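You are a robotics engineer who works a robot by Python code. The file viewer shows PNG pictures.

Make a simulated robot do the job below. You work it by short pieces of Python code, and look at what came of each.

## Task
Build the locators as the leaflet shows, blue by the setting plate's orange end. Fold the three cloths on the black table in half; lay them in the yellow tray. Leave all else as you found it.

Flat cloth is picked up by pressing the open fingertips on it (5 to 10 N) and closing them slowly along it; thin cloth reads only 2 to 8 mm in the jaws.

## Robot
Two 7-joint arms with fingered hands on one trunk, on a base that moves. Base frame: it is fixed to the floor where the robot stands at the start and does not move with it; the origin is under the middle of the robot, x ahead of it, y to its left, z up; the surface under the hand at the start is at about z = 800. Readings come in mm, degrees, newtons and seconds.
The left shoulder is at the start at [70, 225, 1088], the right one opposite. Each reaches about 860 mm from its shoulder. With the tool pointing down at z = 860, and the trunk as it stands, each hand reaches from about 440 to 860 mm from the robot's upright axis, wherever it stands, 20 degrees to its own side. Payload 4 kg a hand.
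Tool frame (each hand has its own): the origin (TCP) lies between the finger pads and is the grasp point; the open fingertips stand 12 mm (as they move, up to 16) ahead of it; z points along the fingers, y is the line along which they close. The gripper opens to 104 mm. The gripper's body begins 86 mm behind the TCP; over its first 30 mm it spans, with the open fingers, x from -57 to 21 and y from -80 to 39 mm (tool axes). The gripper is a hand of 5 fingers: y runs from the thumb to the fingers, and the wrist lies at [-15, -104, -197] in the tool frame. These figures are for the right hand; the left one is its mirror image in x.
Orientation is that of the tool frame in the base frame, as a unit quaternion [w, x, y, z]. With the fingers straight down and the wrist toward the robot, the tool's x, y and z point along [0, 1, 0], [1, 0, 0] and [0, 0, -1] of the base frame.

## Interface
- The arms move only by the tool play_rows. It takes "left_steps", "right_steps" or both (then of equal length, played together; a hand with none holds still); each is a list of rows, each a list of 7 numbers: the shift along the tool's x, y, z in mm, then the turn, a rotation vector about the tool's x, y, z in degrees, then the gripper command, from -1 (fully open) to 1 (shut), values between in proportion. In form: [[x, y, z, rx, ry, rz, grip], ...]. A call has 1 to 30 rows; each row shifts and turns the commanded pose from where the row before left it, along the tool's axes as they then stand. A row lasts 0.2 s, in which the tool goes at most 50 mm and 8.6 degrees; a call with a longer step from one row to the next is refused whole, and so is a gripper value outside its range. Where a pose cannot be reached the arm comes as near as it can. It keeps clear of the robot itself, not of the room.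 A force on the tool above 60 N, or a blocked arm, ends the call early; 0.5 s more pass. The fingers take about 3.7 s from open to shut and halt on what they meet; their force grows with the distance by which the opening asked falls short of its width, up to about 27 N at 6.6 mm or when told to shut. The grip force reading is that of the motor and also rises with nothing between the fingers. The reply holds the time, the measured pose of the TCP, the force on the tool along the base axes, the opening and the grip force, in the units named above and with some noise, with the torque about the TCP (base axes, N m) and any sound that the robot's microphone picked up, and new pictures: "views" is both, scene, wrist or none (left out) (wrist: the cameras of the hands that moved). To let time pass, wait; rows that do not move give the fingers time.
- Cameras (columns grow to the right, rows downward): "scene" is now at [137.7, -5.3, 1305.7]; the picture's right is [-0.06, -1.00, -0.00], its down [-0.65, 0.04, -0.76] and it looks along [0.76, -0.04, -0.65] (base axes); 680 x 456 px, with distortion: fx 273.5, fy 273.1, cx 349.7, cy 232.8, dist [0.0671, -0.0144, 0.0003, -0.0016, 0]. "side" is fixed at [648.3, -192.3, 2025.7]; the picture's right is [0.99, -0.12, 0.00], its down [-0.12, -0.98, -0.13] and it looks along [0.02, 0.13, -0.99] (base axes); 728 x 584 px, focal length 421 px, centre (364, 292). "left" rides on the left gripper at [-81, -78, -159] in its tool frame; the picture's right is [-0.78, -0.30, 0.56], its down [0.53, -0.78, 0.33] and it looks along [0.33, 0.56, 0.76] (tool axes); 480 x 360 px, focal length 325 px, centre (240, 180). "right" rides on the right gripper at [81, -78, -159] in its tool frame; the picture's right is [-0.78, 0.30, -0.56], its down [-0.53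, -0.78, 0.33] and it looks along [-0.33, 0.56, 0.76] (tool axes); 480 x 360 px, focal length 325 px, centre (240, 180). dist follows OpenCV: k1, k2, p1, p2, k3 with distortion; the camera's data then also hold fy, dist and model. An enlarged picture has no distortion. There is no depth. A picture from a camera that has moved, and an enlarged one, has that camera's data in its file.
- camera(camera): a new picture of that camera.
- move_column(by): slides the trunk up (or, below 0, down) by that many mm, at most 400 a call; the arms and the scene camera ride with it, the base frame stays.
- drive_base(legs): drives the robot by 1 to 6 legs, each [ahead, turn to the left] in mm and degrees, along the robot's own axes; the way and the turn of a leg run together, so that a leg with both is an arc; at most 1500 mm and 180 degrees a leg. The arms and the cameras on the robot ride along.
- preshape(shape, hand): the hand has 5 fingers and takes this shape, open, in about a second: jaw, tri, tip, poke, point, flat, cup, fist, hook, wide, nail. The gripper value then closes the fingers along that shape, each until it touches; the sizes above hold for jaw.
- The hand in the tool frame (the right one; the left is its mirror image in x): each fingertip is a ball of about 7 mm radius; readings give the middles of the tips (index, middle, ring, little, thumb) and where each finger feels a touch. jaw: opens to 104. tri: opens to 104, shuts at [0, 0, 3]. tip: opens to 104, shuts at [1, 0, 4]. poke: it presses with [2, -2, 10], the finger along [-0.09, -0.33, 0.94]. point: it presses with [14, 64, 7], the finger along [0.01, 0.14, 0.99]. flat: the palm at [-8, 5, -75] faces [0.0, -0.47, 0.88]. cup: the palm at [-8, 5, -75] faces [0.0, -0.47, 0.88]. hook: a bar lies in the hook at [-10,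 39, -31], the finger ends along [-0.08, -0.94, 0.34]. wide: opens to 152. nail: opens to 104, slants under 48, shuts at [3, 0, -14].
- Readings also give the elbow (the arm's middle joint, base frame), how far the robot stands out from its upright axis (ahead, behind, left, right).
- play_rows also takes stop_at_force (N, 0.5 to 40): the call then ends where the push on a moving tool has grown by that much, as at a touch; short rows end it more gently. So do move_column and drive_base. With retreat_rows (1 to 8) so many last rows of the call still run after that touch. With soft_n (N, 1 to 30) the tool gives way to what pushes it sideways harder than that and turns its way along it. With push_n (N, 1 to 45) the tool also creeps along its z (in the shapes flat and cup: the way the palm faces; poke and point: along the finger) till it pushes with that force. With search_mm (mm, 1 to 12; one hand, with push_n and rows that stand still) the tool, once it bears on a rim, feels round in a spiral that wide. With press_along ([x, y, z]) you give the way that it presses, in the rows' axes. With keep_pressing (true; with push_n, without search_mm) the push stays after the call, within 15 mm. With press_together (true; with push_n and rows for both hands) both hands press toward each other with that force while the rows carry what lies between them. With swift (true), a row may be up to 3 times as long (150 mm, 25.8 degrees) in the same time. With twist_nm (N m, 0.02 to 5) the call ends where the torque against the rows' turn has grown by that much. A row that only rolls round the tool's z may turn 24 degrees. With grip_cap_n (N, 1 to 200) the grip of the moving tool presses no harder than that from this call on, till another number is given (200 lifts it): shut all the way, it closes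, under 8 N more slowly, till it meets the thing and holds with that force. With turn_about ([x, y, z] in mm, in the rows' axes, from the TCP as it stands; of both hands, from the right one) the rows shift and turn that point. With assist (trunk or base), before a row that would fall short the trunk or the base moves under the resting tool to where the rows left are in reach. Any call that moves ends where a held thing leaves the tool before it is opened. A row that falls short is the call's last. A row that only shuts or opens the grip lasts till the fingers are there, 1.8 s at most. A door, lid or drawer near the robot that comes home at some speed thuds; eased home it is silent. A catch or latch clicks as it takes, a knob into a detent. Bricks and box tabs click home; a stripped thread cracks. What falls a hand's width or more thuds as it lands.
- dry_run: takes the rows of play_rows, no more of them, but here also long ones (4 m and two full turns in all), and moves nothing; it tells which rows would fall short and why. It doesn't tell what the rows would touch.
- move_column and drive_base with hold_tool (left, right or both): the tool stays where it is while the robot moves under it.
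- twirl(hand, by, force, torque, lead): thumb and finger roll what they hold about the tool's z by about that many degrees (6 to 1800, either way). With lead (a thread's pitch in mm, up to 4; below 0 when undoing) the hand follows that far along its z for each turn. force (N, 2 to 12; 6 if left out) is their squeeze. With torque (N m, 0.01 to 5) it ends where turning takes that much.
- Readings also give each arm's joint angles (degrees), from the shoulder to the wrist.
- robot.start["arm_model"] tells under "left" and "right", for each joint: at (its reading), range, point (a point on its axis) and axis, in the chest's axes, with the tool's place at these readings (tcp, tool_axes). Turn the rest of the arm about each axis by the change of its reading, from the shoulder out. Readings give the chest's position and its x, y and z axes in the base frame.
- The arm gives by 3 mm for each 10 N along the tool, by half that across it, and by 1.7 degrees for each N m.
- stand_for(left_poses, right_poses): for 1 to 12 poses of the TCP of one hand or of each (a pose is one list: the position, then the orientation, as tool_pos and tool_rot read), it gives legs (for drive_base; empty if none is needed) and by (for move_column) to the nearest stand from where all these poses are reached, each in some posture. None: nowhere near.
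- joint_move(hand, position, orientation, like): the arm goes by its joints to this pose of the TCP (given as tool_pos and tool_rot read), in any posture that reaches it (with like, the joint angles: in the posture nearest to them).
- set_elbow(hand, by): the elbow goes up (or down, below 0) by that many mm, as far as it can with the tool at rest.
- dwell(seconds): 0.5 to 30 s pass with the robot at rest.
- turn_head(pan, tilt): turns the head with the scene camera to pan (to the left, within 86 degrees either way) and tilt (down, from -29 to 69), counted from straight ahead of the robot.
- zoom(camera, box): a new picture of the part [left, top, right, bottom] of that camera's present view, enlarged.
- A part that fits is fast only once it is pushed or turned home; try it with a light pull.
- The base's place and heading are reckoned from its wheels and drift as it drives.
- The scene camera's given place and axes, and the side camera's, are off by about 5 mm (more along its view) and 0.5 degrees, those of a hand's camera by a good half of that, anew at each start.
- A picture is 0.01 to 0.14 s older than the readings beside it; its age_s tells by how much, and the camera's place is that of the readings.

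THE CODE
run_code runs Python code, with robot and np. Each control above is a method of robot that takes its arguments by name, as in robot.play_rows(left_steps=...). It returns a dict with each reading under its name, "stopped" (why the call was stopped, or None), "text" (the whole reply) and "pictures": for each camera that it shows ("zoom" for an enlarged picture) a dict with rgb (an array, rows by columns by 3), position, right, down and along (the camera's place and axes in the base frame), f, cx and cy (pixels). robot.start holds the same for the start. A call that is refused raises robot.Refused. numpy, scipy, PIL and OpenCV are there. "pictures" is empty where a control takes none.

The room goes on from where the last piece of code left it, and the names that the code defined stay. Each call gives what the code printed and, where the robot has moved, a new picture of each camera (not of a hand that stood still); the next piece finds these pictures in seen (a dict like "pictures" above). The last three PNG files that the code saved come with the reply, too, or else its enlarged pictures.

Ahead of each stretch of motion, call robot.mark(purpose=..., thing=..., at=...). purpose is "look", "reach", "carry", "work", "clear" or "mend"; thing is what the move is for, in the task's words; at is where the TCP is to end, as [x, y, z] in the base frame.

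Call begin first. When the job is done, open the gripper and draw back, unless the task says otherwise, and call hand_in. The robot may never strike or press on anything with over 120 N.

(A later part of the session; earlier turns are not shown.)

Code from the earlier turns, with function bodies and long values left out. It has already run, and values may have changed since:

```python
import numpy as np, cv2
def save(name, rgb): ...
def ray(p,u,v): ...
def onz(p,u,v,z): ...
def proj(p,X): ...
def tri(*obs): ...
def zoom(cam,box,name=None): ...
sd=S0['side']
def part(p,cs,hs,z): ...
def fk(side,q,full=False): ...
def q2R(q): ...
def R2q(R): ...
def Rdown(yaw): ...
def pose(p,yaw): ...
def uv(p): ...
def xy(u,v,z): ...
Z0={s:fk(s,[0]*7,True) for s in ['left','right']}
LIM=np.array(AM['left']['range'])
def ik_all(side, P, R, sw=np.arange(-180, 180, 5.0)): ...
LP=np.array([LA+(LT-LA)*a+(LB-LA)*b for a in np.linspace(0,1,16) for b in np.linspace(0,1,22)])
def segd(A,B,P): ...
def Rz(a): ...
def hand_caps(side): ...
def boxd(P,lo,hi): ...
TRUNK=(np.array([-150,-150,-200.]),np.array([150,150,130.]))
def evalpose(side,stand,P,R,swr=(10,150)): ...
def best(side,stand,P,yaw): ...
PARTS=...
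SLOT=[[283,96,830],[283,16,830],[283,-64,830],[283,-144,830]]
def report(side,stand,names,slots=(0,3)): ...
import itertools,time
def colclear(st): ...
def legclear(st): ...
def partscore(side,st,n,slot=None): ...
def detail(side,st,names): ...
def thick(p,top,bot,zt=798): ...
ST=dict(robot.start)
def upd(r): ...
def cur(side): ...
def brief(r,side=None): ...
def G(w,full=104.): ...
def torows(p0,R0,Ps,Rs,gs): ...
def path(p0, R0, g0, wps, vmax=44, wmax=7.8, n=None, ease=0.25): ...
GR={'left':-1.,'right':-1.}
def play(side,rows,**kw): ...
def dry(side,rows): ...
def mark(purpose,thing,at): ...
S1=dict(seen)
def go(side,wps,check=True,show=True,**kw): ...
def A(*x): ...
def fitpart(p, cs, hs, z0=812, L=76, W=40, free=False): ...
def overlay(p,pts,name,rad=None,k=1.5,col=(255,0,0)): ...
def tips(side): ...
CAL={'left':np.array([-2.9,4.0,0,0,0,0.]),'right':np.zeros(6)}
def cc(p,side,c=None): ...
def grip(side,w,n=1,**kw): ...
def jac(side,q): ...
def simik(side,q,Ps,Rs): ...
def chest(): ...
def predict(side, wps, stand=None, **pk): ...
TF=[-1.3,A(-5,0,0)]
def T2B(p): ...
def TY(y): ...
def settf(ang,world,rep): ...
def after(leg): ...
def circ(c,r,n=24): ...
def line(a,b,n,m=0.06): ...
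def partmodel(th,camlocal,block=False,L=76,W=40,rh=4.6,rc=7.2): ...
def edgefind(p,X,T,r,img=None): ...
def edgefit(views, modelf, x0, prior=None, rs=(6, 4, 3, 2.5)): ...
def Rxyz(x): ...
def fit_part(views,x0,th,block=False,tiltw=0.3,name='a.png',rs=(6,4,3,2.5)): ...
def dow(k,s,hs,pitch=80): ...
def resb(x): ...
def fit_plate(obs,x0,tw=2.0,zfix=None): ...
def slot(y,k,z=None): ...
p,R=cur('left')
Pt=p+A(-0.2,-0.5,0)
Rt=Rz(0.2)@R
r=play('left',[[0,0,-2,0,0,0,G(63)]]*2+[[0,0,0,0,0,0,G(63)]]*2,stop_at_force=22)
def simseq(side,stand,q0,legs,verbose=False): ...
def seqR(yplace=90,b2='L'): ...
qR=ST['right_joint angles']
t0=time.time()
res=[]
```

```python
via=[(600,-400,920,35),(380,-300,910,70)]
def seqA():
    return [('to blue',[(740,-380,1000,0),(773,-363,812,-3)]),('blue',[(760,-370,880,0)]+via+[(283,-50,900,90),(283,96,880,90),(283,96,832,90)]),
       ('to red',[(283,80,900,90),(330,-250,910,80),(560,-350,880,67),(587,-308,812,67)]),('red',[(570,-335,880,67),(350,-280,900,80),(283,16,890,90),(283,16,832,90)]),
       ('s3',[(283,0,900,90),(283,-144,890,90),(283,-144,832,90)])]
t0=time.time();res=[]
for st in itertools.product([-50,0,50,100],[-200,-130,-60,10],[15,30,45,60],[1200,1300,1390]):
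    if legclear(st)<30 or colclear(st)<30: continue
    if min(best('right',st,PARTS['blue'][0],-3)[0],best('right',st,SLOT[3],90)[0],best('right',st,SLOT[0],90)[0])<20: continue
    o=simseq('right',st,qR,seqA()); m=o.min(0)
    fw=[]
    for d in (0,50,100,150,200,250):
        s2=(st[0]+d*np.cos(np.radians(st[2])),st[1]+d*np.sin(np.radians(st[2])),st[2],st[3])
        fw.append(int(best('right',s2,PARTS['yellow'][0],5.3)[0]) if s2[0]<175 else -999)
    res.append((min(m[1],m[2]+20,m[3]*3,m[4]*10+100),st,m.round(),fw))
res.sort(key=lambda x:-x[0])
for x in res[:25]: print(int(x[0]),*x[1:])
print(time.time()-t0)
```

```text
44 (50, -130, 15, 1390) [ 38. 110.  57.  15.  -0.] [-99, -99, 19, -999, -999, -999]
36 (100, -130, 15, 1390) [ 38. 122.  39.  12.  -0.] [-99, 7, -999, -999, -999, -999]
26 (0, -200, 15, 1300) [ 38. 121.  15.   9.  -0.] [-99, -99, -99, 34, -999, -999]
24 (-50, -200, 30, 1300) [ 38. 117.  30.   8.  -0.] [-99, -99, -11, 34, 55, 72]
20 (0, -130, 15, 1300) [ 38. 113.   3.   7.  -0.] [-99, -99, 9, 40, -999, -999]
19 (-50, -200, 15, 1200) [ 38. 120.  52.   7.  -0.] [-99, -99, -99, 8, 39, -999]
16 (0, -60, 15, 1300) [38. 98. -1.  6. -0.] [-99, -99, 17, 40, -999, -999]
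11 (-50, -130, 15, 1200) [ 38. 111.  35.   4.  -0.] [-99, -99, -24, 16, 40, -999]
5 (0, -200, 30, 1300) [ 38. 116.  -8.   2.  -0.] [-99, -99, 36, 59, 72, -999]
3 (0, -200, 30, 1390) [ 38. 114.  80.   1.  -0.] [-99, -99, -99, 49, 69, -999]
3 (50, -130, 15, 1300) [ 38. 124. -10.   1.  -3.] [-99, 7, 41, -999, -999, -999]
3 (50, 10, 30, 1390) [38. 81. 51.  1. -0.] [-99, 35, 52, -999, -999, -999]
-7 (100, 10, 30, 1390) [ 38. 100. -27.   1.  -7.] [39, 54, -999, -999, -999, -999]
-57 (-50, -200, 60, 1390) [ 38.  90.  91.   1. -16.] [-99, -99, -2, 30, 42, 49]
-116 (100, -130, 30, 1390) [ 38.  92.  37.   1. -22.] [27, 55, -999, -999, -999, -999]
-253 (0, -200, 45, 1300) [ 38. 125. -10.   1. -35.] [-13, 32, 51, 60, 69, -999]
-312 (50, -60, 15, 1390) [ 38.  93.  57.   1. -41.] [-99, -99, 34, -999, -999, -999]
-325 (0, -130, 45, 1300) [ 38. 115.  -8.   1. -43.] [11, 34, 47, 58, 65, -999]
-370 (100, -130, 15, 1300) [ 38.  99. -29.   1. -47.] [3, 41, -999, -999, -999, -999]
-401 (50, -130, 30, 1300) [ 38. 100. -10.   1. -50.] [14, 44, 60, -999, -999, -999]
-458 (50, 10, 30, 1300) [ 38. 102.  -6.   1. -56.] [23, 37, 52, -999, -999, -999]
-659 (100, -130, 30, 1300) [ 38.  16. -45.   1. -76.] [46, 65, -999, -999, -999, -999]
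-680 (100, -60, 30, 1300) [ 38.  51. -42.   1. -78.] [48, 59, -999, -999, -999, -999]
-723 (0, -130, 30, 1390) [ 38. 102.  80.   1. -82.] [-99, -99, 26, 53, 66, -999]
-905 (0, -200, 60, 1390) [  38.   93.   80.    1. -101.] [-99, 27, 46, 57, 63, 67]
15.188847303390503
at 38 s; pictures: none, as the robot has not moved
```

```python
def vdry(side,stand,wps):
    u0,v0,h,zc=stand; Rb=Rz(h); c0=A(u0,v0,zc); c,Rc=chest(); p,R=cur(side)
    Ps=[Rc@Rb.T@(A(*w[:3])-c0)+c for w in wps]; Rs=[Rc@Rb.T@Rdown(w[3]) for w in wps]
    t=robot.dry_run(**{side+'_steps':torows(p,R,Ps,Rs,[GR[side]]*len(Ps))})['text']
    return ' | '.join(l for l in t.split('\n') if 'fingertips' not in l)
sq=seqR()
w1=sum([l[1] for l in sq[:4]],[]); w2=[(820,-300,1000,10),(840,-80,870,5),(840,-80,812,5)]+sq[5][1]
for st in [(140,80,30,1435),(130,0,30,1420),(130,-60,30,1400),(100,-60,45,1400),(120,-100,25,1400),(100,0,30,1390)]:
    print(st,vdry('right',st,w1)[:300]); print('     ',vdry('right',st,w2)[:300])
```

```text
(140, 80, 30, 1435) right hand would fall short: row 2, 3, 5, 6, 7, 8, 9, 10, 11, 14, 15, 16 (row 2: joint 1, 3 at its end (1 is at the shoulder); short by 53.0 mm and 1.0 degrees; another posture of the arm reaches the last pose; with assist the robot looks for a place from which the rows are in reach)
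      every row is in reach
(130, 0, 30, 1420) right hand would fall short: row 4, 7, 9, 10, 11, 12, 13, 14 (row 4: joint 7 at its end (1 is at the shoulder); short by 98.0 mm and 20.0 degrees; another posture of the arm reaches the last pose; with assist the robot looks for a place from which the rows are in reach)
      every row is in reach
(130, -60, 30, 1400) right hand would fall short: row 11, 12, 13 (row 11: joint 7 at its end (1 is at the shoulder); short by 41.0 mm and 2.0 degrees; another posture of the arm reaches the last pose; with assist the robot looks for a place from which the rows are in reach)
      every row is in reach
(100, -60, 45, 1400) right hand would fall short: row 4, 5, 11, 12, 13 (row 4: joint 7 at its end (1 is at the shoulder); short by 146.0 mm and 31.0 degrees; another posture of the arm reaches the last pose; with assist the robot looks for a place from which the rows are in reach)
      right hand would fall short: row 6, 7, 8, 9 (row 6: joint 3, 7 at its end (1 is at the shoulder); short by 84.0 mm and 6.0 degrees; another posture of the arm reaches the last pose; with assist the robot looks for a place from which the rows are in reach)
(120, -100, 25, 1400) every row is in reach
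      every row is in reach
(100, 0, 30, 1390) right hand would fall short: row 7, 9 (row 7: the arm would meet the robot's body; short by 22.0 mm and 0.0 degrees; another posture of the arm reaches the last pose; with assist the robot looks for a place from which the rows are in reach)
      every row is in reach
at 38 s; pictures: scene, side
```

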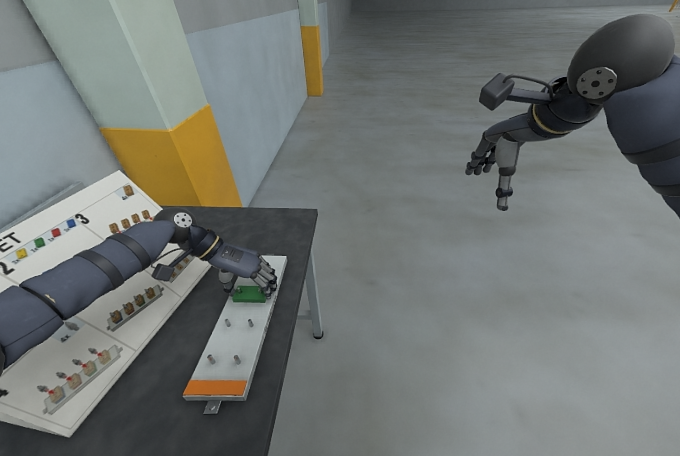

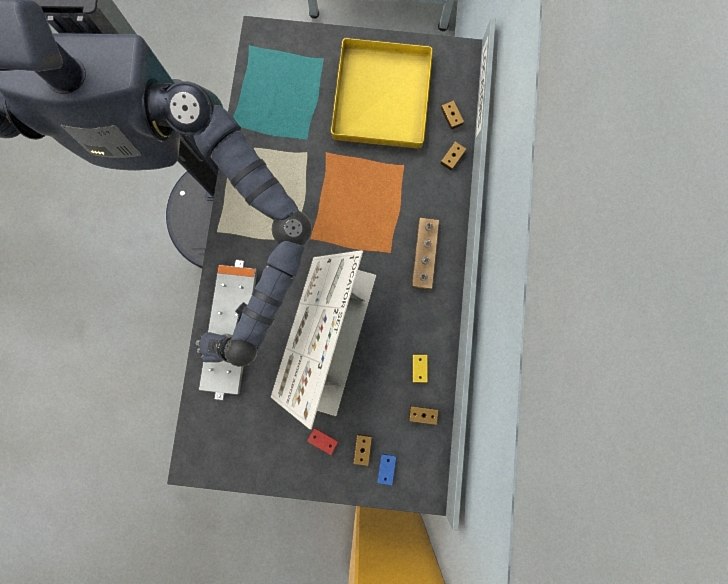

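```python
def clear_q(side,q,L,wall=None):
    P,R,pts,_=fk(side,q,True); S,E,W=pts[1],pts[3],pts[5]; t=np.linspace(0,1,5)[:,None]
    hc=min(segd(P+R@a,P+R@b,L)[0]-rr for a,b,rr in hand_caps(side)+[(A(-30,25,0),A(30,-25,0),25)])
    ac=min(segd(E,W,L)[0]-48,segd(S,E,L)[0]-58)
    sf=min(boxd(E*(1-t)+W*t,*TRUNK).min()-48,min(boxd(P+R@a,*TRUNK)-rr for a,b,rr in hand_caps(side)))
    return P,hc,ac,sf
def goodq(side,stand,w,dz=(0,),near=None):
    r=evalpose(side,stand,A(*w[:3]),Rdown(w[3]))
    if r is None: return None,-99
    q=r['q']; sc=np.minimum.reduce([r['score'],np.full(len(q),75.),-q[:,5]*3])-(0 if near is None else 0.05*np.abs(q-near).sum(1))
    i=np.argmax(sc); return q[i],r['score'][i]
def jcheck(side,stand,qa,qb):
    u0,v0,h,zc=stand; Rb=Rz(h); c=A(u0,v0,zc); L=(LP-c)@Rb
    o=[clear_q(side,qa+(qb-qa)*t,L) for t in np.linspace(0,1,21)]
    P=np.array([x[0] for x in o]); dev=max(segd(P[0],P[-1],p[None])[0] for p in P)
    return np.array([min(x[1] for x in o),min(x[2] for x in o),min(x[3] for x in o),P[:,2].min()+zc,dev,np.abs(qb-qa).max()]).round()
for st in [(120,-85,25,1390),(130,-85,35,1390),(140,-85,30,1360),(140,-85,45,1400)]:
    print(st)
    W_={'blue':(773,-363,812,-3),'red':(587,-308,812,67),'yel':(840,-80,812,5),'b1':(701,-316,815,-1),'b1L':(701,-316,815,89),'b2L':(859,-206,815,-1.6),'b2W':(859,-206,815,88),'out':(600,-420,930,20),
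        's0':(283,96,835,90),'s1':(283,16,835,90),'s2':(283,-64,850,90),'s3':(283,-144,835,90),'s0L':(283,96,850,180),'s2L':(283,-64,850,180),'s3L':(283,-144,850,180),'s0L0':(283,96,850,0),'h0':(283,96,930,90),'h3':(283,-144,930,90),'h3L':(283,-144,930,180)}
    Q={}
    for k,w in W_.items():
        Q[k],s=goodq('right',st,w,near=A(10,40,-40,80,40,-50,0)); print('  ',k,int(s),None if Q[k] is None else Q[k].round())
    for a,b in [('out','h0'),('out','h3'),('out','h3L')]:
        if Q[a] is not None and Q[b] is not None: print('   ',a,b,jcheck('right',st,Q[a],Q[b]))
```

```text
(120, -85, 25, 1390)
   blue 114 [  2.  39.  -8.  67.  23. -35.  31.]
   red 100 [-23.  38.   5.  86.  79. -48. -71.]
   yel 39 [  63.   20. -129.   39.   48.  -24.   95.]
   b1 41 [-11.  37.  -6.  85.  11. -41.  43.]
   b1L 101 [  13.   41.  -10.   49.   87.  -68. -102.]
   b2L 65 [  61.   34. -122.   44.   42.  -21.   95.]
   b2W -99 None
   out 83 [-38.  27.  37. 108.  54. -53. -21.]
   s0 101 [  0.  15. -68. 101.   3. -50.   4.]
   s1 99 [ -8.  27. -65. 111.   3. -46.   3.]
   s2 72 [-21.  38. -54. 120.   6. -41.  -5.]
   s3 74 [-30.  49. -48. 119.   7. -27.  -5.]
   s0L 75 [ 23.   2. -71.  80.  59. -85. -90.]
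   s2L 98 [ 13.  28. -71. 106.  59. -82. -90.]
   s3L 90 [  6.  41. -67. 114.  58. -79. -95.]
   s0L0 32 [   7.   -4.  -88.   87.  -28. -104.  109.]
   h0 38 [  1.  15. -67. 118.   4. -68.   5.]
   h3 15 [-38.  54. -41. 139.   7. -39.  -3.]
   h3L 45 [  7.  44. -64. 129.  61. -87. -86.]
    out h0 [-39.  27.  29. 862. 100. 104.]
    out h3 [-35.  96.  49. 895.  89.  78.]
    out h3L [-40.  29.  49. 912. 145. 102.]
(130, -85, 35, 1390)
   blue 97 [-11.  25.  28.  73.  23. -40.   7.]
   red 82 [-38.  34.  19.  88.  85. -45. -76.]
   yel 61 [  63.   38. -125.   57.   29.  -30.  113.]
   b1 41 [-17.  11.  33.  90.  16. -44.   4.]
   b1L 126 [  -7.   41.   14.   57.   85.  -71. -102.]
   b2L 77 [  49.   53. -100.   58.   26.  -28.  100.]
   b2W -99 None
   out 86 [-37.  10.  57. 109.  57. -62. -36.]
   s0 103 [ -3.  20. -67. 105.  -5. -50.  17.]
   s1 91 [ -8.  32. -68. 113. -10. -45.  22.]
   s2 67 [ -8.  47. -77. 121. -21. -42.  39.]
   s3 -18 [-59. -15.  11. 119.  46. -56. -99.]
   s0L 80 [ 13.   6. -58.  88.  51. -88. -89.]
   s2L 97 [  6.  34. -66. 111.  56. -76. -85.]
   s3L 78 [  4.  48. -73. 118.  57. -66. -87.]
   s0L0 25 [  46.  -12. -127.   90.   32. -106.  160.]
   h0 32 [ -2.  20. -66. 122.  -2. -68.  15.]
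   h3 -99 None
   h3L 31 [  6.  53. -70. 133.  58. -73. -78.]
    out h0 [-42.  -9.  22. 880. 145. 123.]
    out h3L [-40.  21.  32. 928. 245. 127.]
(140, -85, 30, 1360)
   blue 114 [-13.  39.   9.  80.  23. -41.  30.]
   red 83 [-38.  39.  15.  96.  82. -45. -68.]
   yel 60 [  65.   36. -118.   62.   31.  -35.  103.]
   b1 41 [-17.  13.  26.  96.  13. -50.   9.]
   b1L 130 [   1.   63.  -31.   66.  120.  -50. -100.]
   b2L 76 [ 51.  52. -94.  65.  28. -34.  91.]
   b2W -99 None
   out 85 [-38.  14.  53. 115.  55. -65. -30.]
   s0 86 [  0.  18. -71. 109.  -3. -56.  14.]
   s1 77 [ -5.  31. -72. 118.  -7. -51.  18.]
   s2 51 [ -7.  46. -76. 127. -14. -46.  28.]
   s3 -99 None
   s0L 77 [  62.    3. -119.   90.   98.  -44.  -72.]
   s2L 85 [ 12.  33. -72. 115.  57. -80. -81.]
   s3L 63 [  3.  46. -69. 123.  56. -76. -86.]
   s0L0 15 [  47.  -16. -127.   93.   33. -110.  158.]
   h0 3 [  2.  16. -70. 125.  -1. -74.  13.]
   h3 -99 None
   h3L 16 [  6.  48. -66. 137.  59. -84. -77.]
    out h0 [-40.  -5.  -7. 876. 135. 123.]
    out h3L [-40.  20.   7. 925. 206. 119.]
(140, -85, 45, 1400)
   blue 94 [-23.  23.  39.  74.  29. -36.   6.]
   red 76 [-41.  16.  40.  86.  80. -56. -87.]
   yel 71 [  55.   52. -115.   66.   18.  -33.  121.]
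   b1 41 [-25.   7.  44.  90.  22. -40.   2.]
   b1L 128 [ -23.   39.   27.   58.   92.  -68. -106.]
   b2L 76 [ 16.  61. -58.  65.  17. -30.  94.]
   b2W -99 None
   out 68 [-38.  -0.  72. 106.  62. -64. -47.]
   s0 107 [ -5.  24. -67. 106. -14. -50.  31.]
   s1 92 [ -5.  37. -77. 113. -24. -48.  47.]
   s2 48 [  28.   41. -127.  119.  -38.  -64.   87.]
   s3 -31 [ -63.  -23.   17.  116.   55.  -53. -108.]
   s0L 85 [  7.  12. -53.  93.  50. -84. -85.]
   s2L 82 [ -3.  39. -62. 114.  52. -69. -82.]
   s3L 75 [  3.  53. -80. 119.  52. -52. -77.]
   s0L0 10 [   7.    2.  -84.   91.  -23. -111.  123.]
   h0 36 [ -4.  25. -66. 124. -10. -66.  26.]
   h3 -99 None
   h3L 27 [  4.  59. -78. 135.  50. -59. -69.]
    out h0 [-42. -27.  26. 881. 184. 138.]
    out h3L [-38.  17.  41. 927. 325. 149.]
at 38 s; pictures: none, as the robot has not moved
```

```python
def simseq2(side,stand,q0,legs,verbose=False):
    u0,v0,h,zc=stand; Rb=Rz(h); c=A(u0,v0,zc); L=(LP[::3]-c)@Rb
    P,R=fk(side,q0); p=Rb@P+c; R=Rb@R; q=np.array(q0,float); out=[]
    for name,wps in legs:
        rows,Ps,Rm=path(p,R,0,[(A(*w[:3]),Rdown(w[3]),0) for w in wps],vmax=46,wmax=8)
        o=simik(side,q,(Ps-c)@Rb,Rb.T@Rm); cl=[]
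        for (qq,E,W,e) in o[::2]+o[-1:]:
            _,hc,ac,sf=clear_q(side,qq,L); cl.append([hc,ac,sf,np.minimum(qq-LIM[:,0],LIM[:,1]-qq).min(),-qq[5],-e])
        cl=np.array(cl).min(0); q=o[-1][0]; p,R=Ps[-1],Rm[-1]; out.append(cl)
        if verbose: print('%-10s'%name,len(rows),cl.round(),q.round())
        if cl[5]<-10 and not verbose: break
    return np.array(out)
def seqA():
    return [('to blue',[(740,-380,950,0),(773,-363,812,-3)]),('blue',[(760,-370,880,0),(600,-400,900,20),(380,-300,900,60),(283,-50,890,90),(283,96,880,90),(283,96,832,90)]),
       ('to red',[(283,80,890,90),(330,-250,890,80),(560,-350,870,67),(587,-308,812,67)]),('red',[(570,-335,870,67),(350,-280,890,80),(283,16,880,90),(283,16,832,90)]),
       ('s3',[(283,0,890,90),(283,-144,880,90),(283,-144,832,90)])]
t0=time.time();res=[]
for st in itertools.product([-90,-50,-10,30],[-230,-170,-110,-50],[5,15,25,35],[1130,1200,1260]):
    if legclear(st)<30 or colclear(st)<30: continue
    if min(best('right',st,PARTS['blue'][0],-3)[0],best('right',st,SLOT[3],90)[0],best('right',st,SLOT[0],90)[0])<25: continue
    o=simseq2('right',st,qR,seqA()); m=o.min(0)
    d=(140-st[0])/np.cos(np.radians(st[2])); s2=(140,st[1]+d*np.sin(np.radians(st[2])),st[2])
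    fw=[int(best('right',s2+(z,),PARTS['yellow'][0],5.3)[0]) for z in (st[3],1300,1360)]
    res.append((min(m[1],m[2]+20,m[3]*3,m[4]*3,m[5]*10+100),st,m.round(),np.round(s2),int(legclear(s2)),fw))
res.sort(key=lambda x:-x[0])
for x in res[:20]: print(int(x[0]),*x[1:])
print(time.time()-t0)
```

```text
23 (-90, -230, 25, 1200) [ 44. 117.  81.   8.  41.  -0.] [ 140. -123.   25.] 45 [58, 56, 49]
23 (-50, -230, 15, 1200) [ 44. 122.  60.   8.  48.  -0.] [ 140. -179.   15.] -9 [37, 26, -99]
22 (-90, -230, 35, 1260) [ 44. 116.  57.   8.  18.  -0.] [140. -69.  35.] 97 [66, 65, 62]
21 (-50, -230, 25, 1260) [ 44. 123.  45.   7.  34.  -0.] [ 140. -141.   25.] 26 [58, 56, 47]
15 (-10, -170, 5, 1200) [ 44. 120.  23.   5.  49.  -0.] [ 140. -157.    5.] 11 [11, -99, -99]
14 (-90, -170, 25, 1200) [ 44. 110.  60.   5.  26.  -0.] [140. -63.  25.] 103 [54, 55, 50]
13 (-50, -170, 15, 1200) [ 44. 117.  44.   5.  43.  -0.] [ 140. -119.   15.] 48 [38, 36, 24]
13 (-50, -170, 25, 1260) [ 44. 117.  21.   5.  20.  -0.] [140. -81.  25.] 85 [57, 56, 51]
13 (-10, -170, 15, 1260) [ 44. 121.   6.   4.  34.  -0.] [ 140. -130.   15.] 38 [37, 36, 20]
13 (-50, -230, 15, 1130) [ 44. 125.  60.   4.  58.  -0.] [ 140. -179.   15.] -9 [40, 26, -99]
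12 (-90, -230, 25, 1130) [ 25. 123.  81.   4.  48.  -0.] [ 140. -123.   25.] 45 [54, 56, 49]
11 (-50, -110, 25, 1260) [ 44. 107.  20.   4.   7.  -0.] [140. -21.  25.] 144 [52, 52, 54]
8 (-50, -110, 15, 1200) [ 44. 108.  35.   3.  30.  -0.] [140. -59.  15.] 107 [38, 38, 35]
8 (-10, -110, 15, 1260) [ 44. 114.  -3.   3.  21.  -0.] [140. -70.  15.] 96 [40, 38, 34]
7 (-10, -110, 5, 1200) [ 44. 113.  17.   3.  45.  -0.] [140. -97.   5.] 70 [20, 11, -99]
5 (-50, -230, 35, 1260) [ 44. 125.  23.   2.  13.  -0.] [140. -97.  35.] 70 [69, 68, 64]
5 (-10, -50, 15, 1260) [ 44. 101.  -1.   2.   8.  -0.] [140. -10.  15.] 155 [37, 39, 37]
4 (-90, -230, 35, 1200) [ 34. 123.  57.   1.  18.  -0.] [140. -69.  35.] 97 [55, 65, 62]
4 (-10, -50, 5, 1200) [ 44. 100.  17.   1.  36.  -0.] [140. -37.   5.] 129 [23, 21, 2]
3 (30, -170, 5, 1260) [ 44. 123. -16.   5.  44.  -0.] [ 140. -160.    5.] 8 [0, -99, -99]
7.471853971481323
at 38 s; pictures: none, as the robot has not moved
```

```python
def runseq(side,q,steps):
    for st,name,wps in steps:
        u0,v0,h,zc=st; Rb=Rz(h); c=A(u0,v0,zc); L=(LP-c)@Rb
        P,R=fk(side,q); p=Rb@P+c; R=Rb@R
        rows,Ps,Rm=path(p,R,0,[(A(*w[:3]),Rdown(w[3]),0) for w in wps],vmax=46,wmax=8)
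        o=simik(side,q,(Ps-c)@Rb,Rb.T@Rm); cl=[]
        for (qq,E,W,e) in o:
            _,hc,ac,sf=clear_q(side,qq,L); cl.append([hc,ac,sf,np.minimum(qq-LIM[:,0],LIM[:,1]-qq).min(),-qq[5],-e])
        q=o[-1][0]; print('%-9s'%name,'from',p.round(),len(rows),np.array(cl).min(0).round(),q.round(),(Rb@o[-1][1]+c).round())
    return q
zc=1230; SA=(-85,-200,27,zc); SN=(125,-93,27,zc)
steps=[(SN,'to yel',[(800,-110,1130,5),(835,-90,1000,5),(840,-80,812,5)]),
(SN,'yel out',[(838,-100,870,5),(800,-330,890,8),(690,-400,890,15),(540,-300,890,50)]),
(SA,'yel pl',[(283,-144,880,90),(283,-144,832,90)]),
(SA,'to blue',[(290,-150,890,85),(500,-380,890,35),(740,-380,880,0),(773,-363,812,-3)]),
(SA,'blue',[(760,-370,880,0),(560,-390,900,25),(350,-220,900,65),(283,60,890,90),(283,96,880,90),(283,96,832,90)]),
(SA,'to red',[(283,80,890,90),(350,-220,890,75),(560,-350,870,67),(587,-308,812,67)]),
(SA,'red',[(570,-335,870,67),(360,-250,890,70),(283,16,880,90),(283,16,832,90)]),
(SA,'to b1',[(283,0,890,90),(380,-250,890,55),(660,-380,880,5),(701,-316,815,-1)]),
(SA,'b1',[(690,-350,880,0),(560,-390,900,25),(350,-220,900,65),(283,-144,890,90),(283,-144,845,90)]),
(SA,'out',[(290,-150,900,85),(450,-440,900,20)]),
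(SN,'to b2',[(800,-300,890,0),(859,-206,870,-2),(859,-206,815,-2)]),
(SN,'b2 out',[(850,-220,880,-2),(800,-350,900,0),(640,-380,910,0)]),
(SA,'b2 pl',[(330,-250,900,0),(283,-64,890,0),(283,-64,850,0)])]
q=runseq('right',A(*qR),steps)
```

```text
to yel    from [ 735.  -83. 1195.] 12 [ 92.  12. 253.  13.  62.  -0.] [ 47.  41. -59.  78.  27. -62.  62.] [ 557. -352. 1058.]
yel out   from [840. -80. 812.] 18 [ 43.  14. 151.   7.   7.  -0.] [ 35. 112. -87. 137.  14. -11.  59.] [ 378. -568. 1318.]
yel pl    from [ 330. -407.  890.] 12 [ 99. 180.  40.   1.  15.  -2.] [ 35.  58. -71. 127.  47. -47.   5.] [ 303. -556. 1075.]
to blue   from [ 283. -144.  832.] 20 [ 54. 114.  58.   7.  26.  -0.] [ 57.  37. -52.  30.  48. -41.  26.] [ 374. -429. 1094.]
blue      from [ 773. -363.  812.] 25 [ 52. 117.  81.   8.  30.  -0.] [ 45.  14. -71.  94.  43. -60.   7.] [ 317. -318. 1007.]
to red    from [283.  96. 832.] 19 [ 30. 137.  88.  12.  35.  -0.] [ 38.  62. -54.  75.  98. -44. -45.] [ 310. -569. 1104.]
red       from [ 587. -308.  812.] 19 [ 27. 146.  81.  10.  33.  -0.] [ 41.  27. -70. 108.  43. -60.   8.] [ 322. -397. 1007.]
to b1     from [283.  16. 832.] 21 [27. 63. 86.  9. 41. -0.] [ 44.  46. -48.  65.  34. -54.  47.] [ 338. -493. 1067.]
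b1        from [ 701. -316.  815.] 18 [16. 68. 58.  7. 31. -0.] [ 27.  56. -59. 129.  49. -53.   1.] [ 286. -559. 1056.]
out       from [ 283. -144.  845.] 14 [ 65. 197.  58.   4.  24.  -0.] [ 10. 109. -55. 125.  21. -24.  87.] [ 219. -654. 1322.]
to b2     from [ 660. -333.  900.] 10 [ 20.  56. 243.  22.  25.  -0.] [ 28.  45. -30.  80.  24. -63.  49.] [ 508. -406. 1028.]
b2 out    from [ 859. -206.  815.] 12 [ 40.  57. 234.  14.  31.  -0.] [ 12. 115. -61. 130.  14. -34. 111.] [ 415. -542. 1353.]
b2 pl     from [ 430. -487.  910.] 15 [ 93. 154.  59.   1.  37. -36.] [  53.   20.  -93.  120.   20. -114.  118.] [ 348. -339. 1040.]
at 38 s; pictures: none, as the robot has not moved
```

```python
def withsw(side,q,sw):
    P,R=fk(side,q); r=ik_all(side,P,R,np.array([float(sw)])); i=np.argmin(np.abs(r['q']-q).sum(1)); return r['q'][i]
for zc,sw in [(1230,90),(1230,110),(1280,90)]:
    SA=(-85,-205,27,zc); SN=(125,-98,27,zc); print(zc,sw)
    steps=[(SN,'to yel',[(810,-100,1130,5),(838,-85,1000,5),(840,-80,812,5)]),
    (SN,'yel out',[(838,-100,870,5),(810,-300,890,8),(740,-350,900,20),(640,-250,890,45)][:3]),
    (SA,'yel pl',[(400,-290,880,60),(283,-144,865,90),(283,-144,832,90)]),
    (SA,'to blue',[(290,-150,870,88),(420,-300,880,55),(560,-390,880,20),(740,-385,870,0),(773,-363,812,-3)]),
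    (SA,'blue',[(760,-375,865,0),(560,-400,880,22),(400,-290,885,60),(320,-100,890,80),(283,96,880,90),(283,96,832,90)])]
    q=runseq('right',withsw('right',A(*qR),sw),steps)
```

```text
1230 90
to yel    from [ 734.  -88. 1195.] 12 [ 93.  46. 263.  34.  48.  -0.] [  79.   42. -113.   77.   43.  -48.   88.] [ 607. -335. 1172.]
yel out   from [840. -80. 812.] 10 [ 59.  56. 286.  29.  34.  -0.] [  93.   97. -118.  109.   59.  -34.   36.] [ 418. -571. 1219.]
yel pl    from [ 530. -457.  900.] 14 [ 39. 180.  59.  11.  29.  -0.] [  78.   54. -121.  127.   33.  -30.   37.] [ 375. -511. 1177.]
to blue   from [ 283. -144.  832.] 19 [ 38. 112.  61.  11.  29.  -0.] [  73.   38. -113.   30.   91.  -29.   35.] [ 394. -427. 1146.]
blue      from [ 773. -363.  812.] 27 [ 39. 119.  96.  12.  29.  -0.] [  82.   11. -117.   93.   52.  -31.   43.] [ 387. -267. 1176.]
1230 110
to yel    from [ 734.  -88. 1195.] 12 [ 93.  59. 248.  10.  38.  -0.] [  92.   34. -137.   77.   49.  -38.  101.] [ 618. -296. 1223.]
yel out   from [840. -80. 812.] 10 [ 59.  68. 276.   6.  35.  -0.] [ 121.  101. -141.  109.   59.  -39.   31.] [ 407. -573. 1192.]
yel pl    from [ 530. -457.  900.] 14 [ 39. 180.  59.   5.  25.  -0.] [  92.   46. -139.  127.   17.  -25.   61.] [ 395. -470. 1224.]
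to blue   from [ 283. -144.  832.] 19 [ 38. 107.  61.   3.  22.  -0.] [  80.   35. -142.   30.  119.  -22.   31.] [ 401. -408. 1165.]
blue      from [ 773. -363.  812.] 27 [ 39. 115.  96.   3.  12.  -0.] [  99.   -3. -140.   93.   30.  -14.   89.] [ 358. -200. 1266.]
1280 90
to yel    from [ 734.  -88. 1245.] 12 [ 93.  49. 263.  34.  43.  -0.] [  73.   38. -113.   70.   40.  -43.   91.] [ 604. -316. 1193.]
yel out   from [840. -80. 812.] 10 [ 59.  60. 276.  25.  26.  -0.] [  88.   92. -122.  105.   48.  -26.   48.] [ 443. -559. 1269.]
yel pl    from [ 530. -457.  900.] 14 [ 39. 180.  67.  17.  22.  -0.] [  72.   50. -123.  120.   23.  -26.   44.] [ 377. -495. 1202.]
to blue   from [ 283. -144.  832.] 19 [   38.   115.    20.     1.    23. -1370.] [ -65.  -22.  146.    3. -163. -114.  171.] [-229. -404. 1164.]
blue      from [-520. -521. 1237.] 120 [   32.    77.   -29.     1.   -31. -1288.] [-65. 146.  33. 111. 163.  31. -65.] [ 391. -412. 1383.]
at 38 s; pictures: none, as the robot has not moved
```

```python
sc2=seen['scene']
zp1=zoom('scene',[80,0,340,230],'a.png'); zp2=zoom('side',[300,470,500,584],'b.png')
def B2T(p): return uv(Rz(-TF[0])@(np.array(p)-TF[1]))
settf(-1.9,xy(283,-64,0),(257.4,-131,0))
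print(B2T(ST['chest position']), ST['robot x, y, heading'][2]+13.1-TF[0])
# pillar edges are vertical: intersect bearings
def bearing(p,px,T=True):
    o,d=ray(p,*px)
    a,b=(B2T(o),B2T(o+d*1000)) if T else (uv(o),uv(o+d*1000))
    return a[:2],(b-a)[:2]/np.linalg.norm((b-a)[:2])
def inter(l1,l2):
    t=np.linalg.solve(np.array([l1[1],-l2[1]]).T,l2[0]-l1[0]); return l1[0]+t[0]*l1[1]
print('corner',inter(bearing(sc2,(172,130)),bearing(sd,(360,560),False)),inter(bearing(sc2,(172,130)),bearing(S1['scene'],(347,105))))
print('wall side',inter(bearing(sc2,(100,128)),bearing(sd,(430,550),False)))
print('far',inter(bearing(sc2,(209,105)),bearing(sd,(352,560),False)))
```

```text
[  14.16  484.2  1158.3 ] -84.2
corner [ 730.9  -686.73] [ 1014.2  -1100.14]
wall side [ 942.05 -631.32]
far [ 720.94 -993.53]
at 38 s; pictures: a.png, b.png
```

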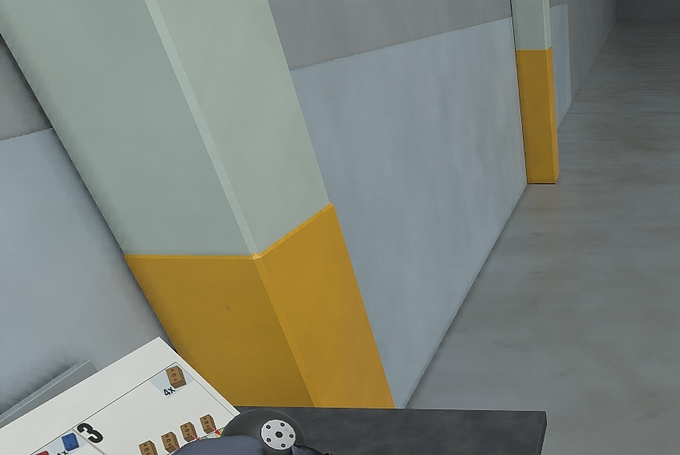

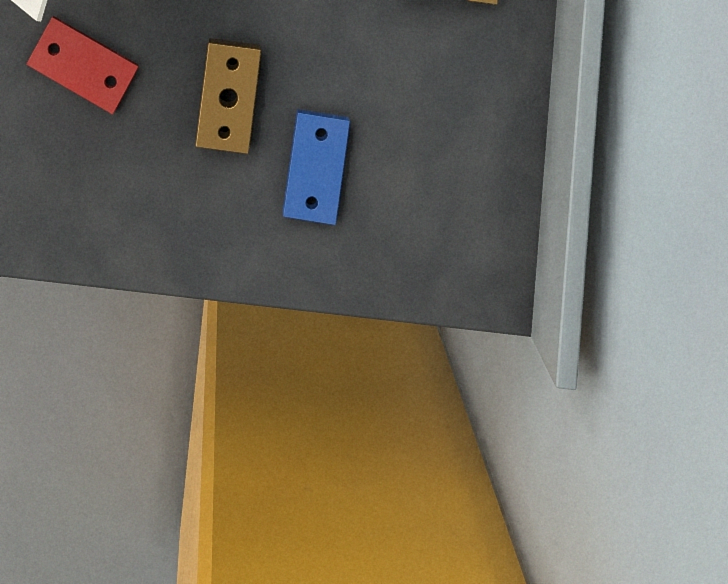

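```python
p,R=cur('left')
mark('clear','green shim',[p[0]+10,p[1]+40,1065])
r=play('left',[[0,0,-1,0,0,0,G(88)],[0,0,0,0,0,0,G(88)]])
p,R=cur('left')
wps=[(p+A(0,0,50),R,G(92)),(p+A(15,45,235),Rz(15)@R,G(100))]
cl=predict('left',wps)
r=go('left',wps)
zz=zoom('scene',[195,262,295,332],'a.png')
```

```text
rows 7 hand clr 104 arm clr 94 jointmargin 32 err 0 elbowz 1065 q [ 85.  54. -64.  92. 112. -83. -41.] el [ 570.  116. 1149.]
7 rows
stopped: None t 42.3
left [ 271.4  -85.6 1060.9] yaw 179.6 z [ 0. -0. -1.] F [-2.4, -1.4, -0.9] w 98.1 f 0.0 q [84.9, 54.3, -65.0, 92.1, 112.5, -83.4, -41.1] el [570.0, 115.0, 1149.0]
at 42 s; pictures: scene, left, side, a.png
```

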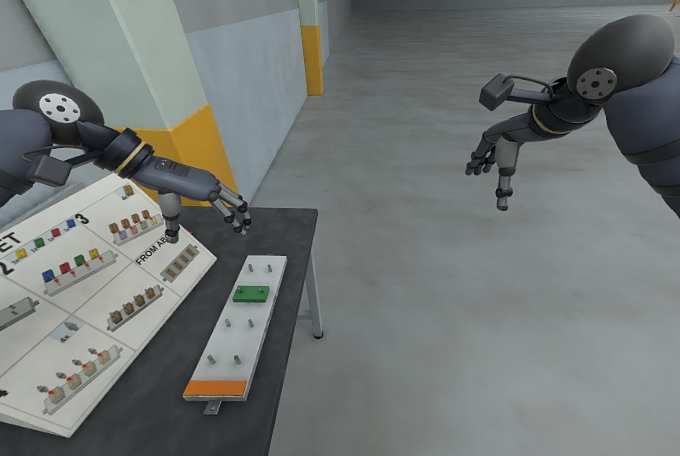

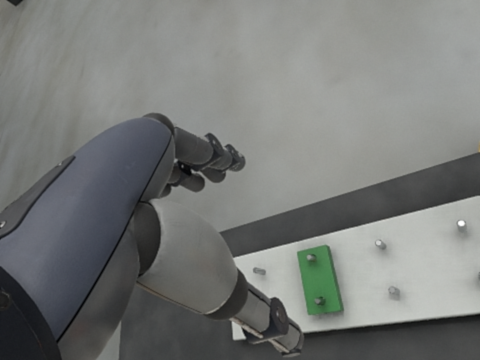

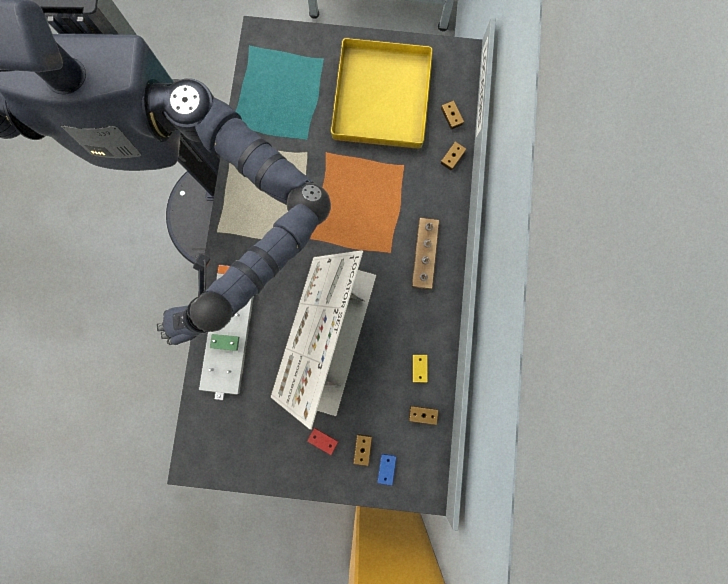

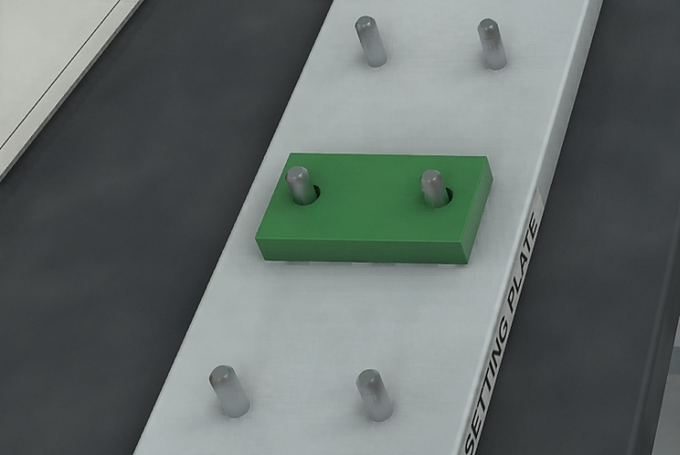

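```python
mark('reach','yellow shim',T2B([840,-80,812]))
r=upd(robot.move_column(by=72))
r=upd(robot.drive_base(legs=[[505,-7],[148,118]])); brief(r); print(r['text'][:80],ST['robot x, y, heading'],B2T(ST['chest position']), ST['robot x, y, heading'][2]+13.1-TF[0])
```

```text
stopped: None t 51.7
left [ 577.2  222.5 1133.1] yaw -67.5 z [ 0.  0. -1.] F [2.5, -0.6, -2.0] w 98.1 f 0.1 q [84.1, 54.2, -64.1, 92.1, 112.1, -83.6, -41.1] el [277.0, 420.0, 1220.0]
right [ 715.9 -246.1 1195.1] yaw 13.4 z [-0. -0. -1.] F [2.1, -0.5, 0.6] w 103.6 f 0.1 q [78.2, 50.7, -43.5, 107.5, 63.8, -102.6, 41.7] el [510.0, -505.0, 1202.0]
time_s: 51.7
left_tool_pos: [577.2, 222.5, 1133.1]
left_tool_rot: [-0.001, 0.981 [119.3, -114.1, 13.4] [ 145.79  -83.17 1232.6 ] 28.4
at 52 s; pictures: scene, right, left, side
```

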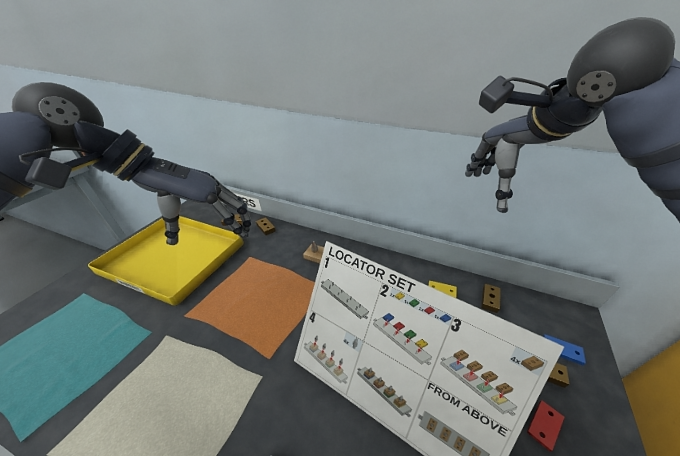

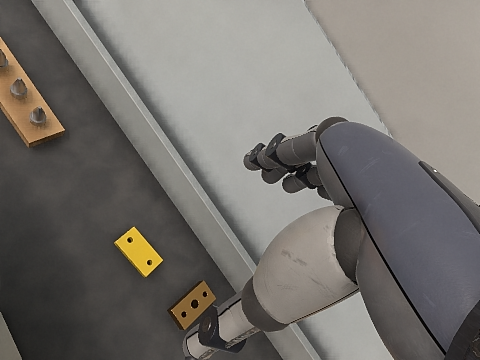

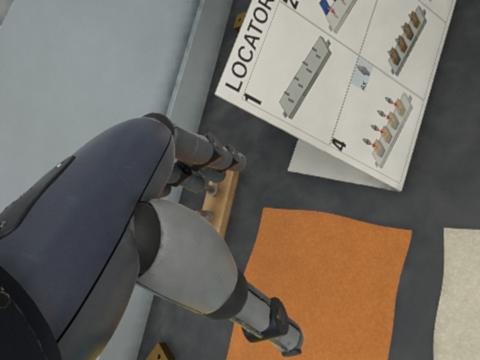

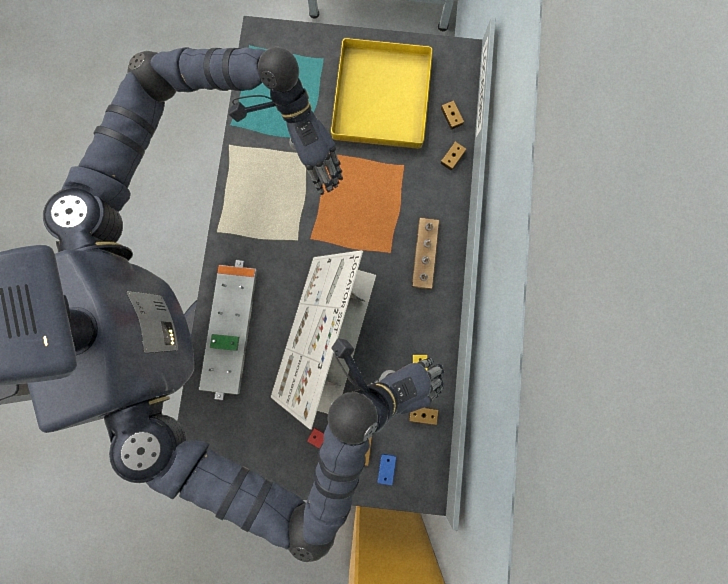

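```python
za=zoom('right',[225,122,325,197]); overlay(za,tips('right'),'a.png',7)
zb=zoom('right',[160,285,260,360]); overlay(zb,tips('right'),'b.png',7)
zy=zoom('right',[95,215,255,335],'c.png')
S3=dict(seen)
```

```text
at 52 s; pictures: a.png, b.png, c.png
```

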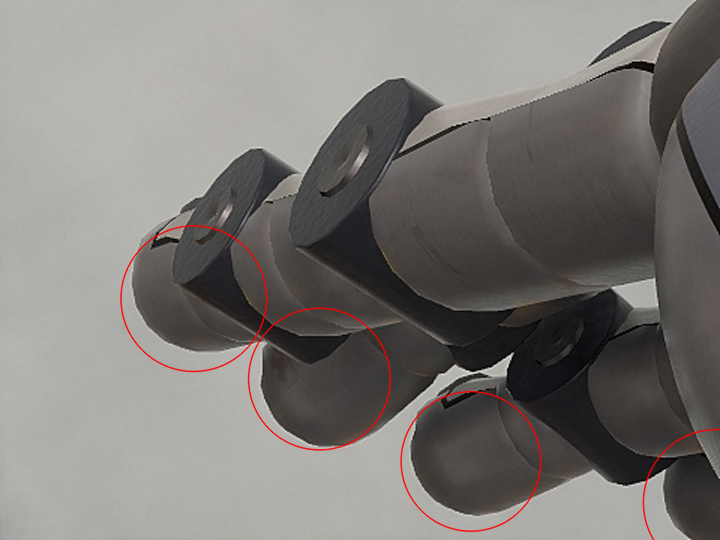

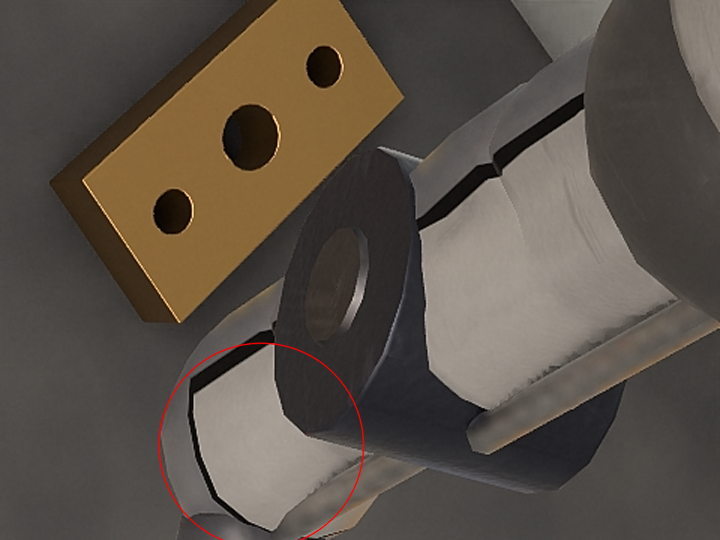

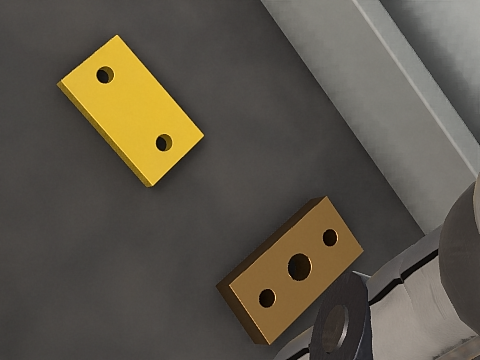

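```python
CAL['right']=np.array([-0.8,1.3,0,0,0,0.])
ZY=cc(zy,'right'); ZB=cc(zb,'right')
x0,e=fitpart(ZY,[(117,35),(204,135),(151,186),(60,81)],[(105,75),(164,143)],z0=810); print(x0,e)
xy_,q=fit_part([ZY],x0,10,tiltw=3,rs=(3,2.5)); print(xy_,q)
x0b,e=fitpart(ZB,[(55,121),(119,215),(269,65)],[(115.5,141),(216,44.5)],z0=818); print(x0b,e)
xb,q=fit_part([ZB],x0b,18,block=True,tiltw=3,name='b.png',rs=(3,2.5)); print(xb,q)
ym=(onz(ZY,105,75,810)+onz(ZY,164,143,810))/2; bm=onz(ZY,299.5,267,818); print(ym,bm)
print('b2 yaw',x0b[3],' yel yaw',x0[3])
sc3=S3['scene']; print('leaf top', B2T(onz(sc3,327,241,1062)),B2T(onz(sc3,563,331,1062)), 'cloth',B2T(onz(sc3,263,377,800)),B2T(onz(sc3,168,336,800)))
print(B2T(ym),B2T(bm))
```

```text
[ 802.1  -260.89  807.9   -97.64] 1.0104804572999342
[ 801.81 -260.48  809.56  -97.54   -0.03   -0.01    4.62    9.26] (0.07113761278383779, 135, 135)
[ 794.12 -390.73  815.88  -14.17] 1.1534332180806928
[ 793.27 -389.55  818.62  -14.24    0.15   -0.08    4.72   19.17] (0.11047364528123672, 161, 161)
[ 801.55 -260.82  810.  ] [ 793.57 -390.04  818.  ]
b2 yaw -14.168275316309018  yel yaw -97.63812734131275
leaf top [ 634.95  202.81 1062.  ] [ 610.43 -215.38 1062.  ] cloth [426.24 265.16 800.  ] [408.8  540.68 800.  ]
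[842.21 -48.56 810.  ] [ 867.95 -175.45  818.  ]
at 52 s; pictures: a.png, b.png
```

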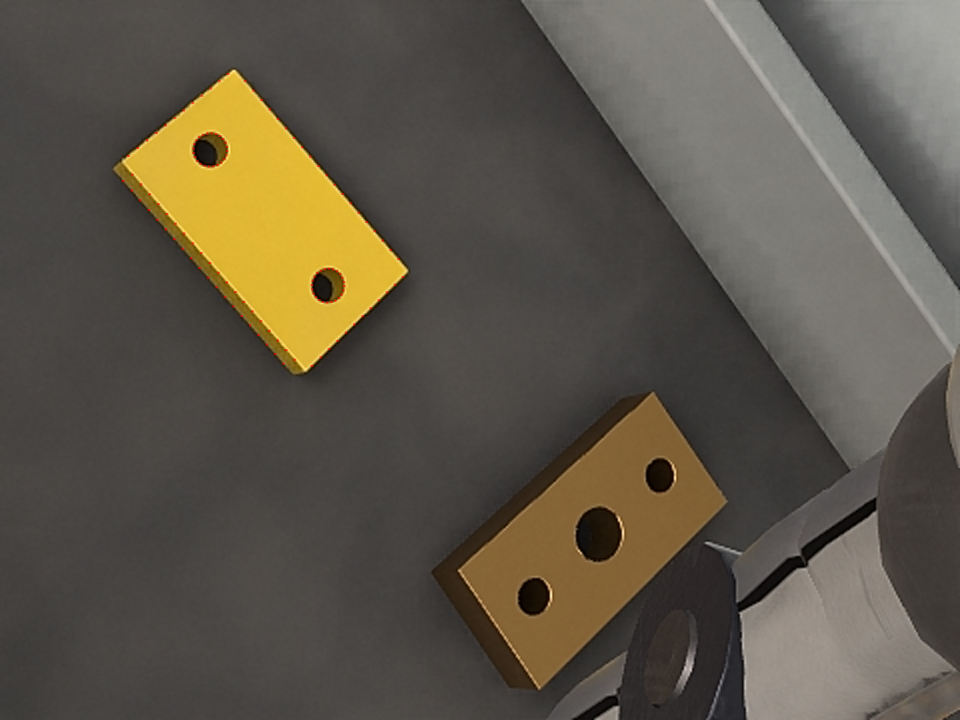

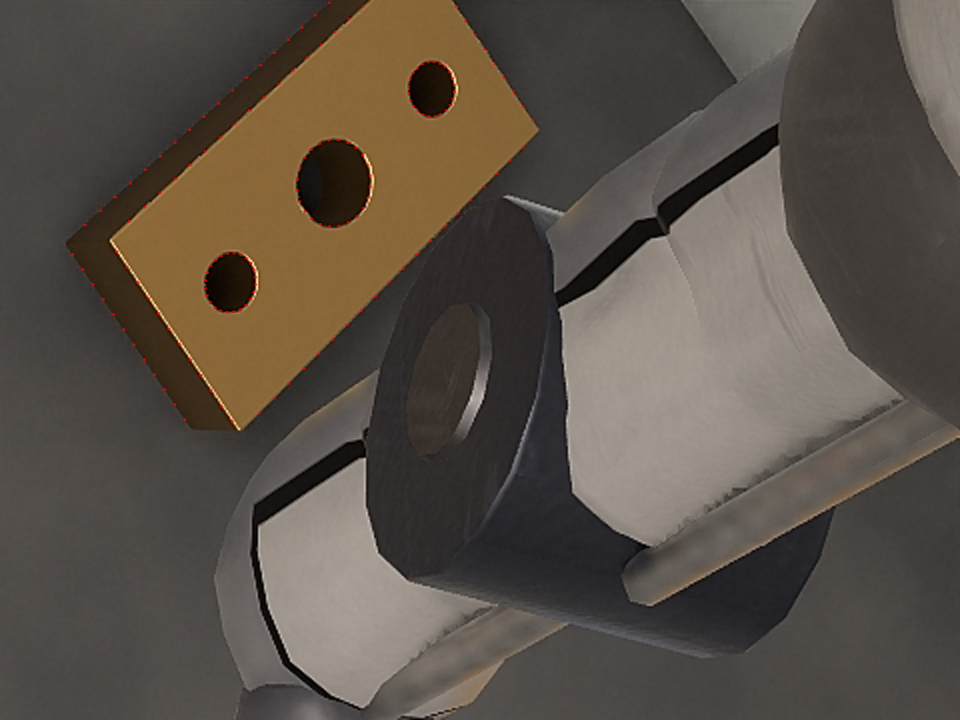

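```python
settf(0.3,(795.5,-332,0),(797.5,-325.3,0))
print('leaf top', B2T(onz(sc3,327,241,1062)),B2T(onz(sc3,563,331,1062)), 'cloth',B2T(onz(sc3,263,377,800)),B2T(onz(sc3,168,336,800)))
print('stand',B2T(ST['chest position']), ST['robot x, y, heading'][2]+13.1-TF[0])
def qfor(side,P,R,sw,near=None):
    c,Rc=chest(); r=ik_all(side,Rc.T@(P-c),Rc.T@R,np.array([float(sw)]))
    if r is None: return None
    near=ST[side+'_joint angles'] if near is None else near
    return r['q'][np.argmin(np.abs(r['q']-near).sum(1))]
def jpred(side,qb,qa=None):
    c,Rc=chest(); L=(np.array([T2B(x) for x in LP])-c)@Rc; qa=np.array(ST[side+'_joint angles']) if qa is None else qa
    o=[clear_q(side,qa+(qb-qa)*t,L) for t in np.linspace(0,1,21)]
    P=np.array([x[0] for x in o]); dev=max(segd(P[0],P[-1],p[None])[0] for p in P)
    print('hand %.0f arm %.0f self %.0f zmin %.0f dev %.0f'%(min(x[1] for x in o),min(x[2] for x in o),min(x[3] for x in o),P[:,2].min()+c[2],dev),qb.round())
Ry=Rdown(-7.6); Py=A(801.6,-260.8,811.8)+3*Ry[:,0]
for sw in (100,115,125):
    qh=qfor('right',Py+A(0,0,75)-12*Ry[:,0],Ry,sw); jpred('right',qh)
    c,Rc=chest(); o=simik('right',qh,[Rc.T@(Py+A(0,0,z)-c) for z in (50,25,0)],[Rc.T@Ry]*3); jpred('right',o[-1][0],qh)
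```

```text
leaf top [ 642.26  179.85 1062.  ] [ 601.7  -237.08 1062.  ] cloth [436.09 250.17 800.  ] [429.24 526.16 800.  ]
stand [ 142.47  -87.13 1232.6 ] 26.2
hand 96 arm 75 self 264 zmin 887 dev 42 [  80.   50. -102.   90.   44.  -58.   80.]
hand 95 arm 45 self 279 zmin 812 dev 2 [  72.   44. -103.   81.   38.  -52.   86.]
hand 92 arm 87 self 264 zmin 887 dev 63 [  94.   46. -123.   90.   49.  -50.   89.]
hand 95 arm 60 self 281 zmin 812 dev 2 [  85.   40. -124.   81.   43.  -45.   96.]
hand 82 arm 86 self 264 zmin 887 dev 82 [ 102.   42. -136.   90.   52.  -45.   96.]
hand 95 arm 65 self 276 zmin 812 dev 2 [  91.   36. -135.   81.   45.  -41.  103.]
at 52 s; pictures: none, as the robot has not moved
```

```python
def jm(side,P,R,q):
    r=upd(robot.joint_move(hand=side,position=[float(x) for x in P],orientation=R2q(R),like=[float(x) for x in q])); brief(r,side); return r
Ph=Py+A(0,0,70)-15*Ry[:,0]; qh=qfor('right',Ph,Ry,108); jpred('right',qh)
mark('reach','yellow shim',Py)
r=jm('right',Ph,Ry,qh)
zy=zoom('right',[110,190,290,325],'a.png')
```

```text
hand 96 arm 81 self 264 zmin 882 dev 52 [  87.   49. -114.   90.   46.  -54.   85.]
stopped: None t 54.2
right [ 800.2 -273.2  881.3] yaw -7.5 z [ 0. -0. -1.] F [1.0, -0.1, 1.2] w 103.6 f 0.1 q [83.7, 49.7, -108.5, 89.9, 44.8, -55.5, 83.3] el [516.0, -496.0, 1202.0]
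at 54 s; pictures: scene, right, side, a.png
```

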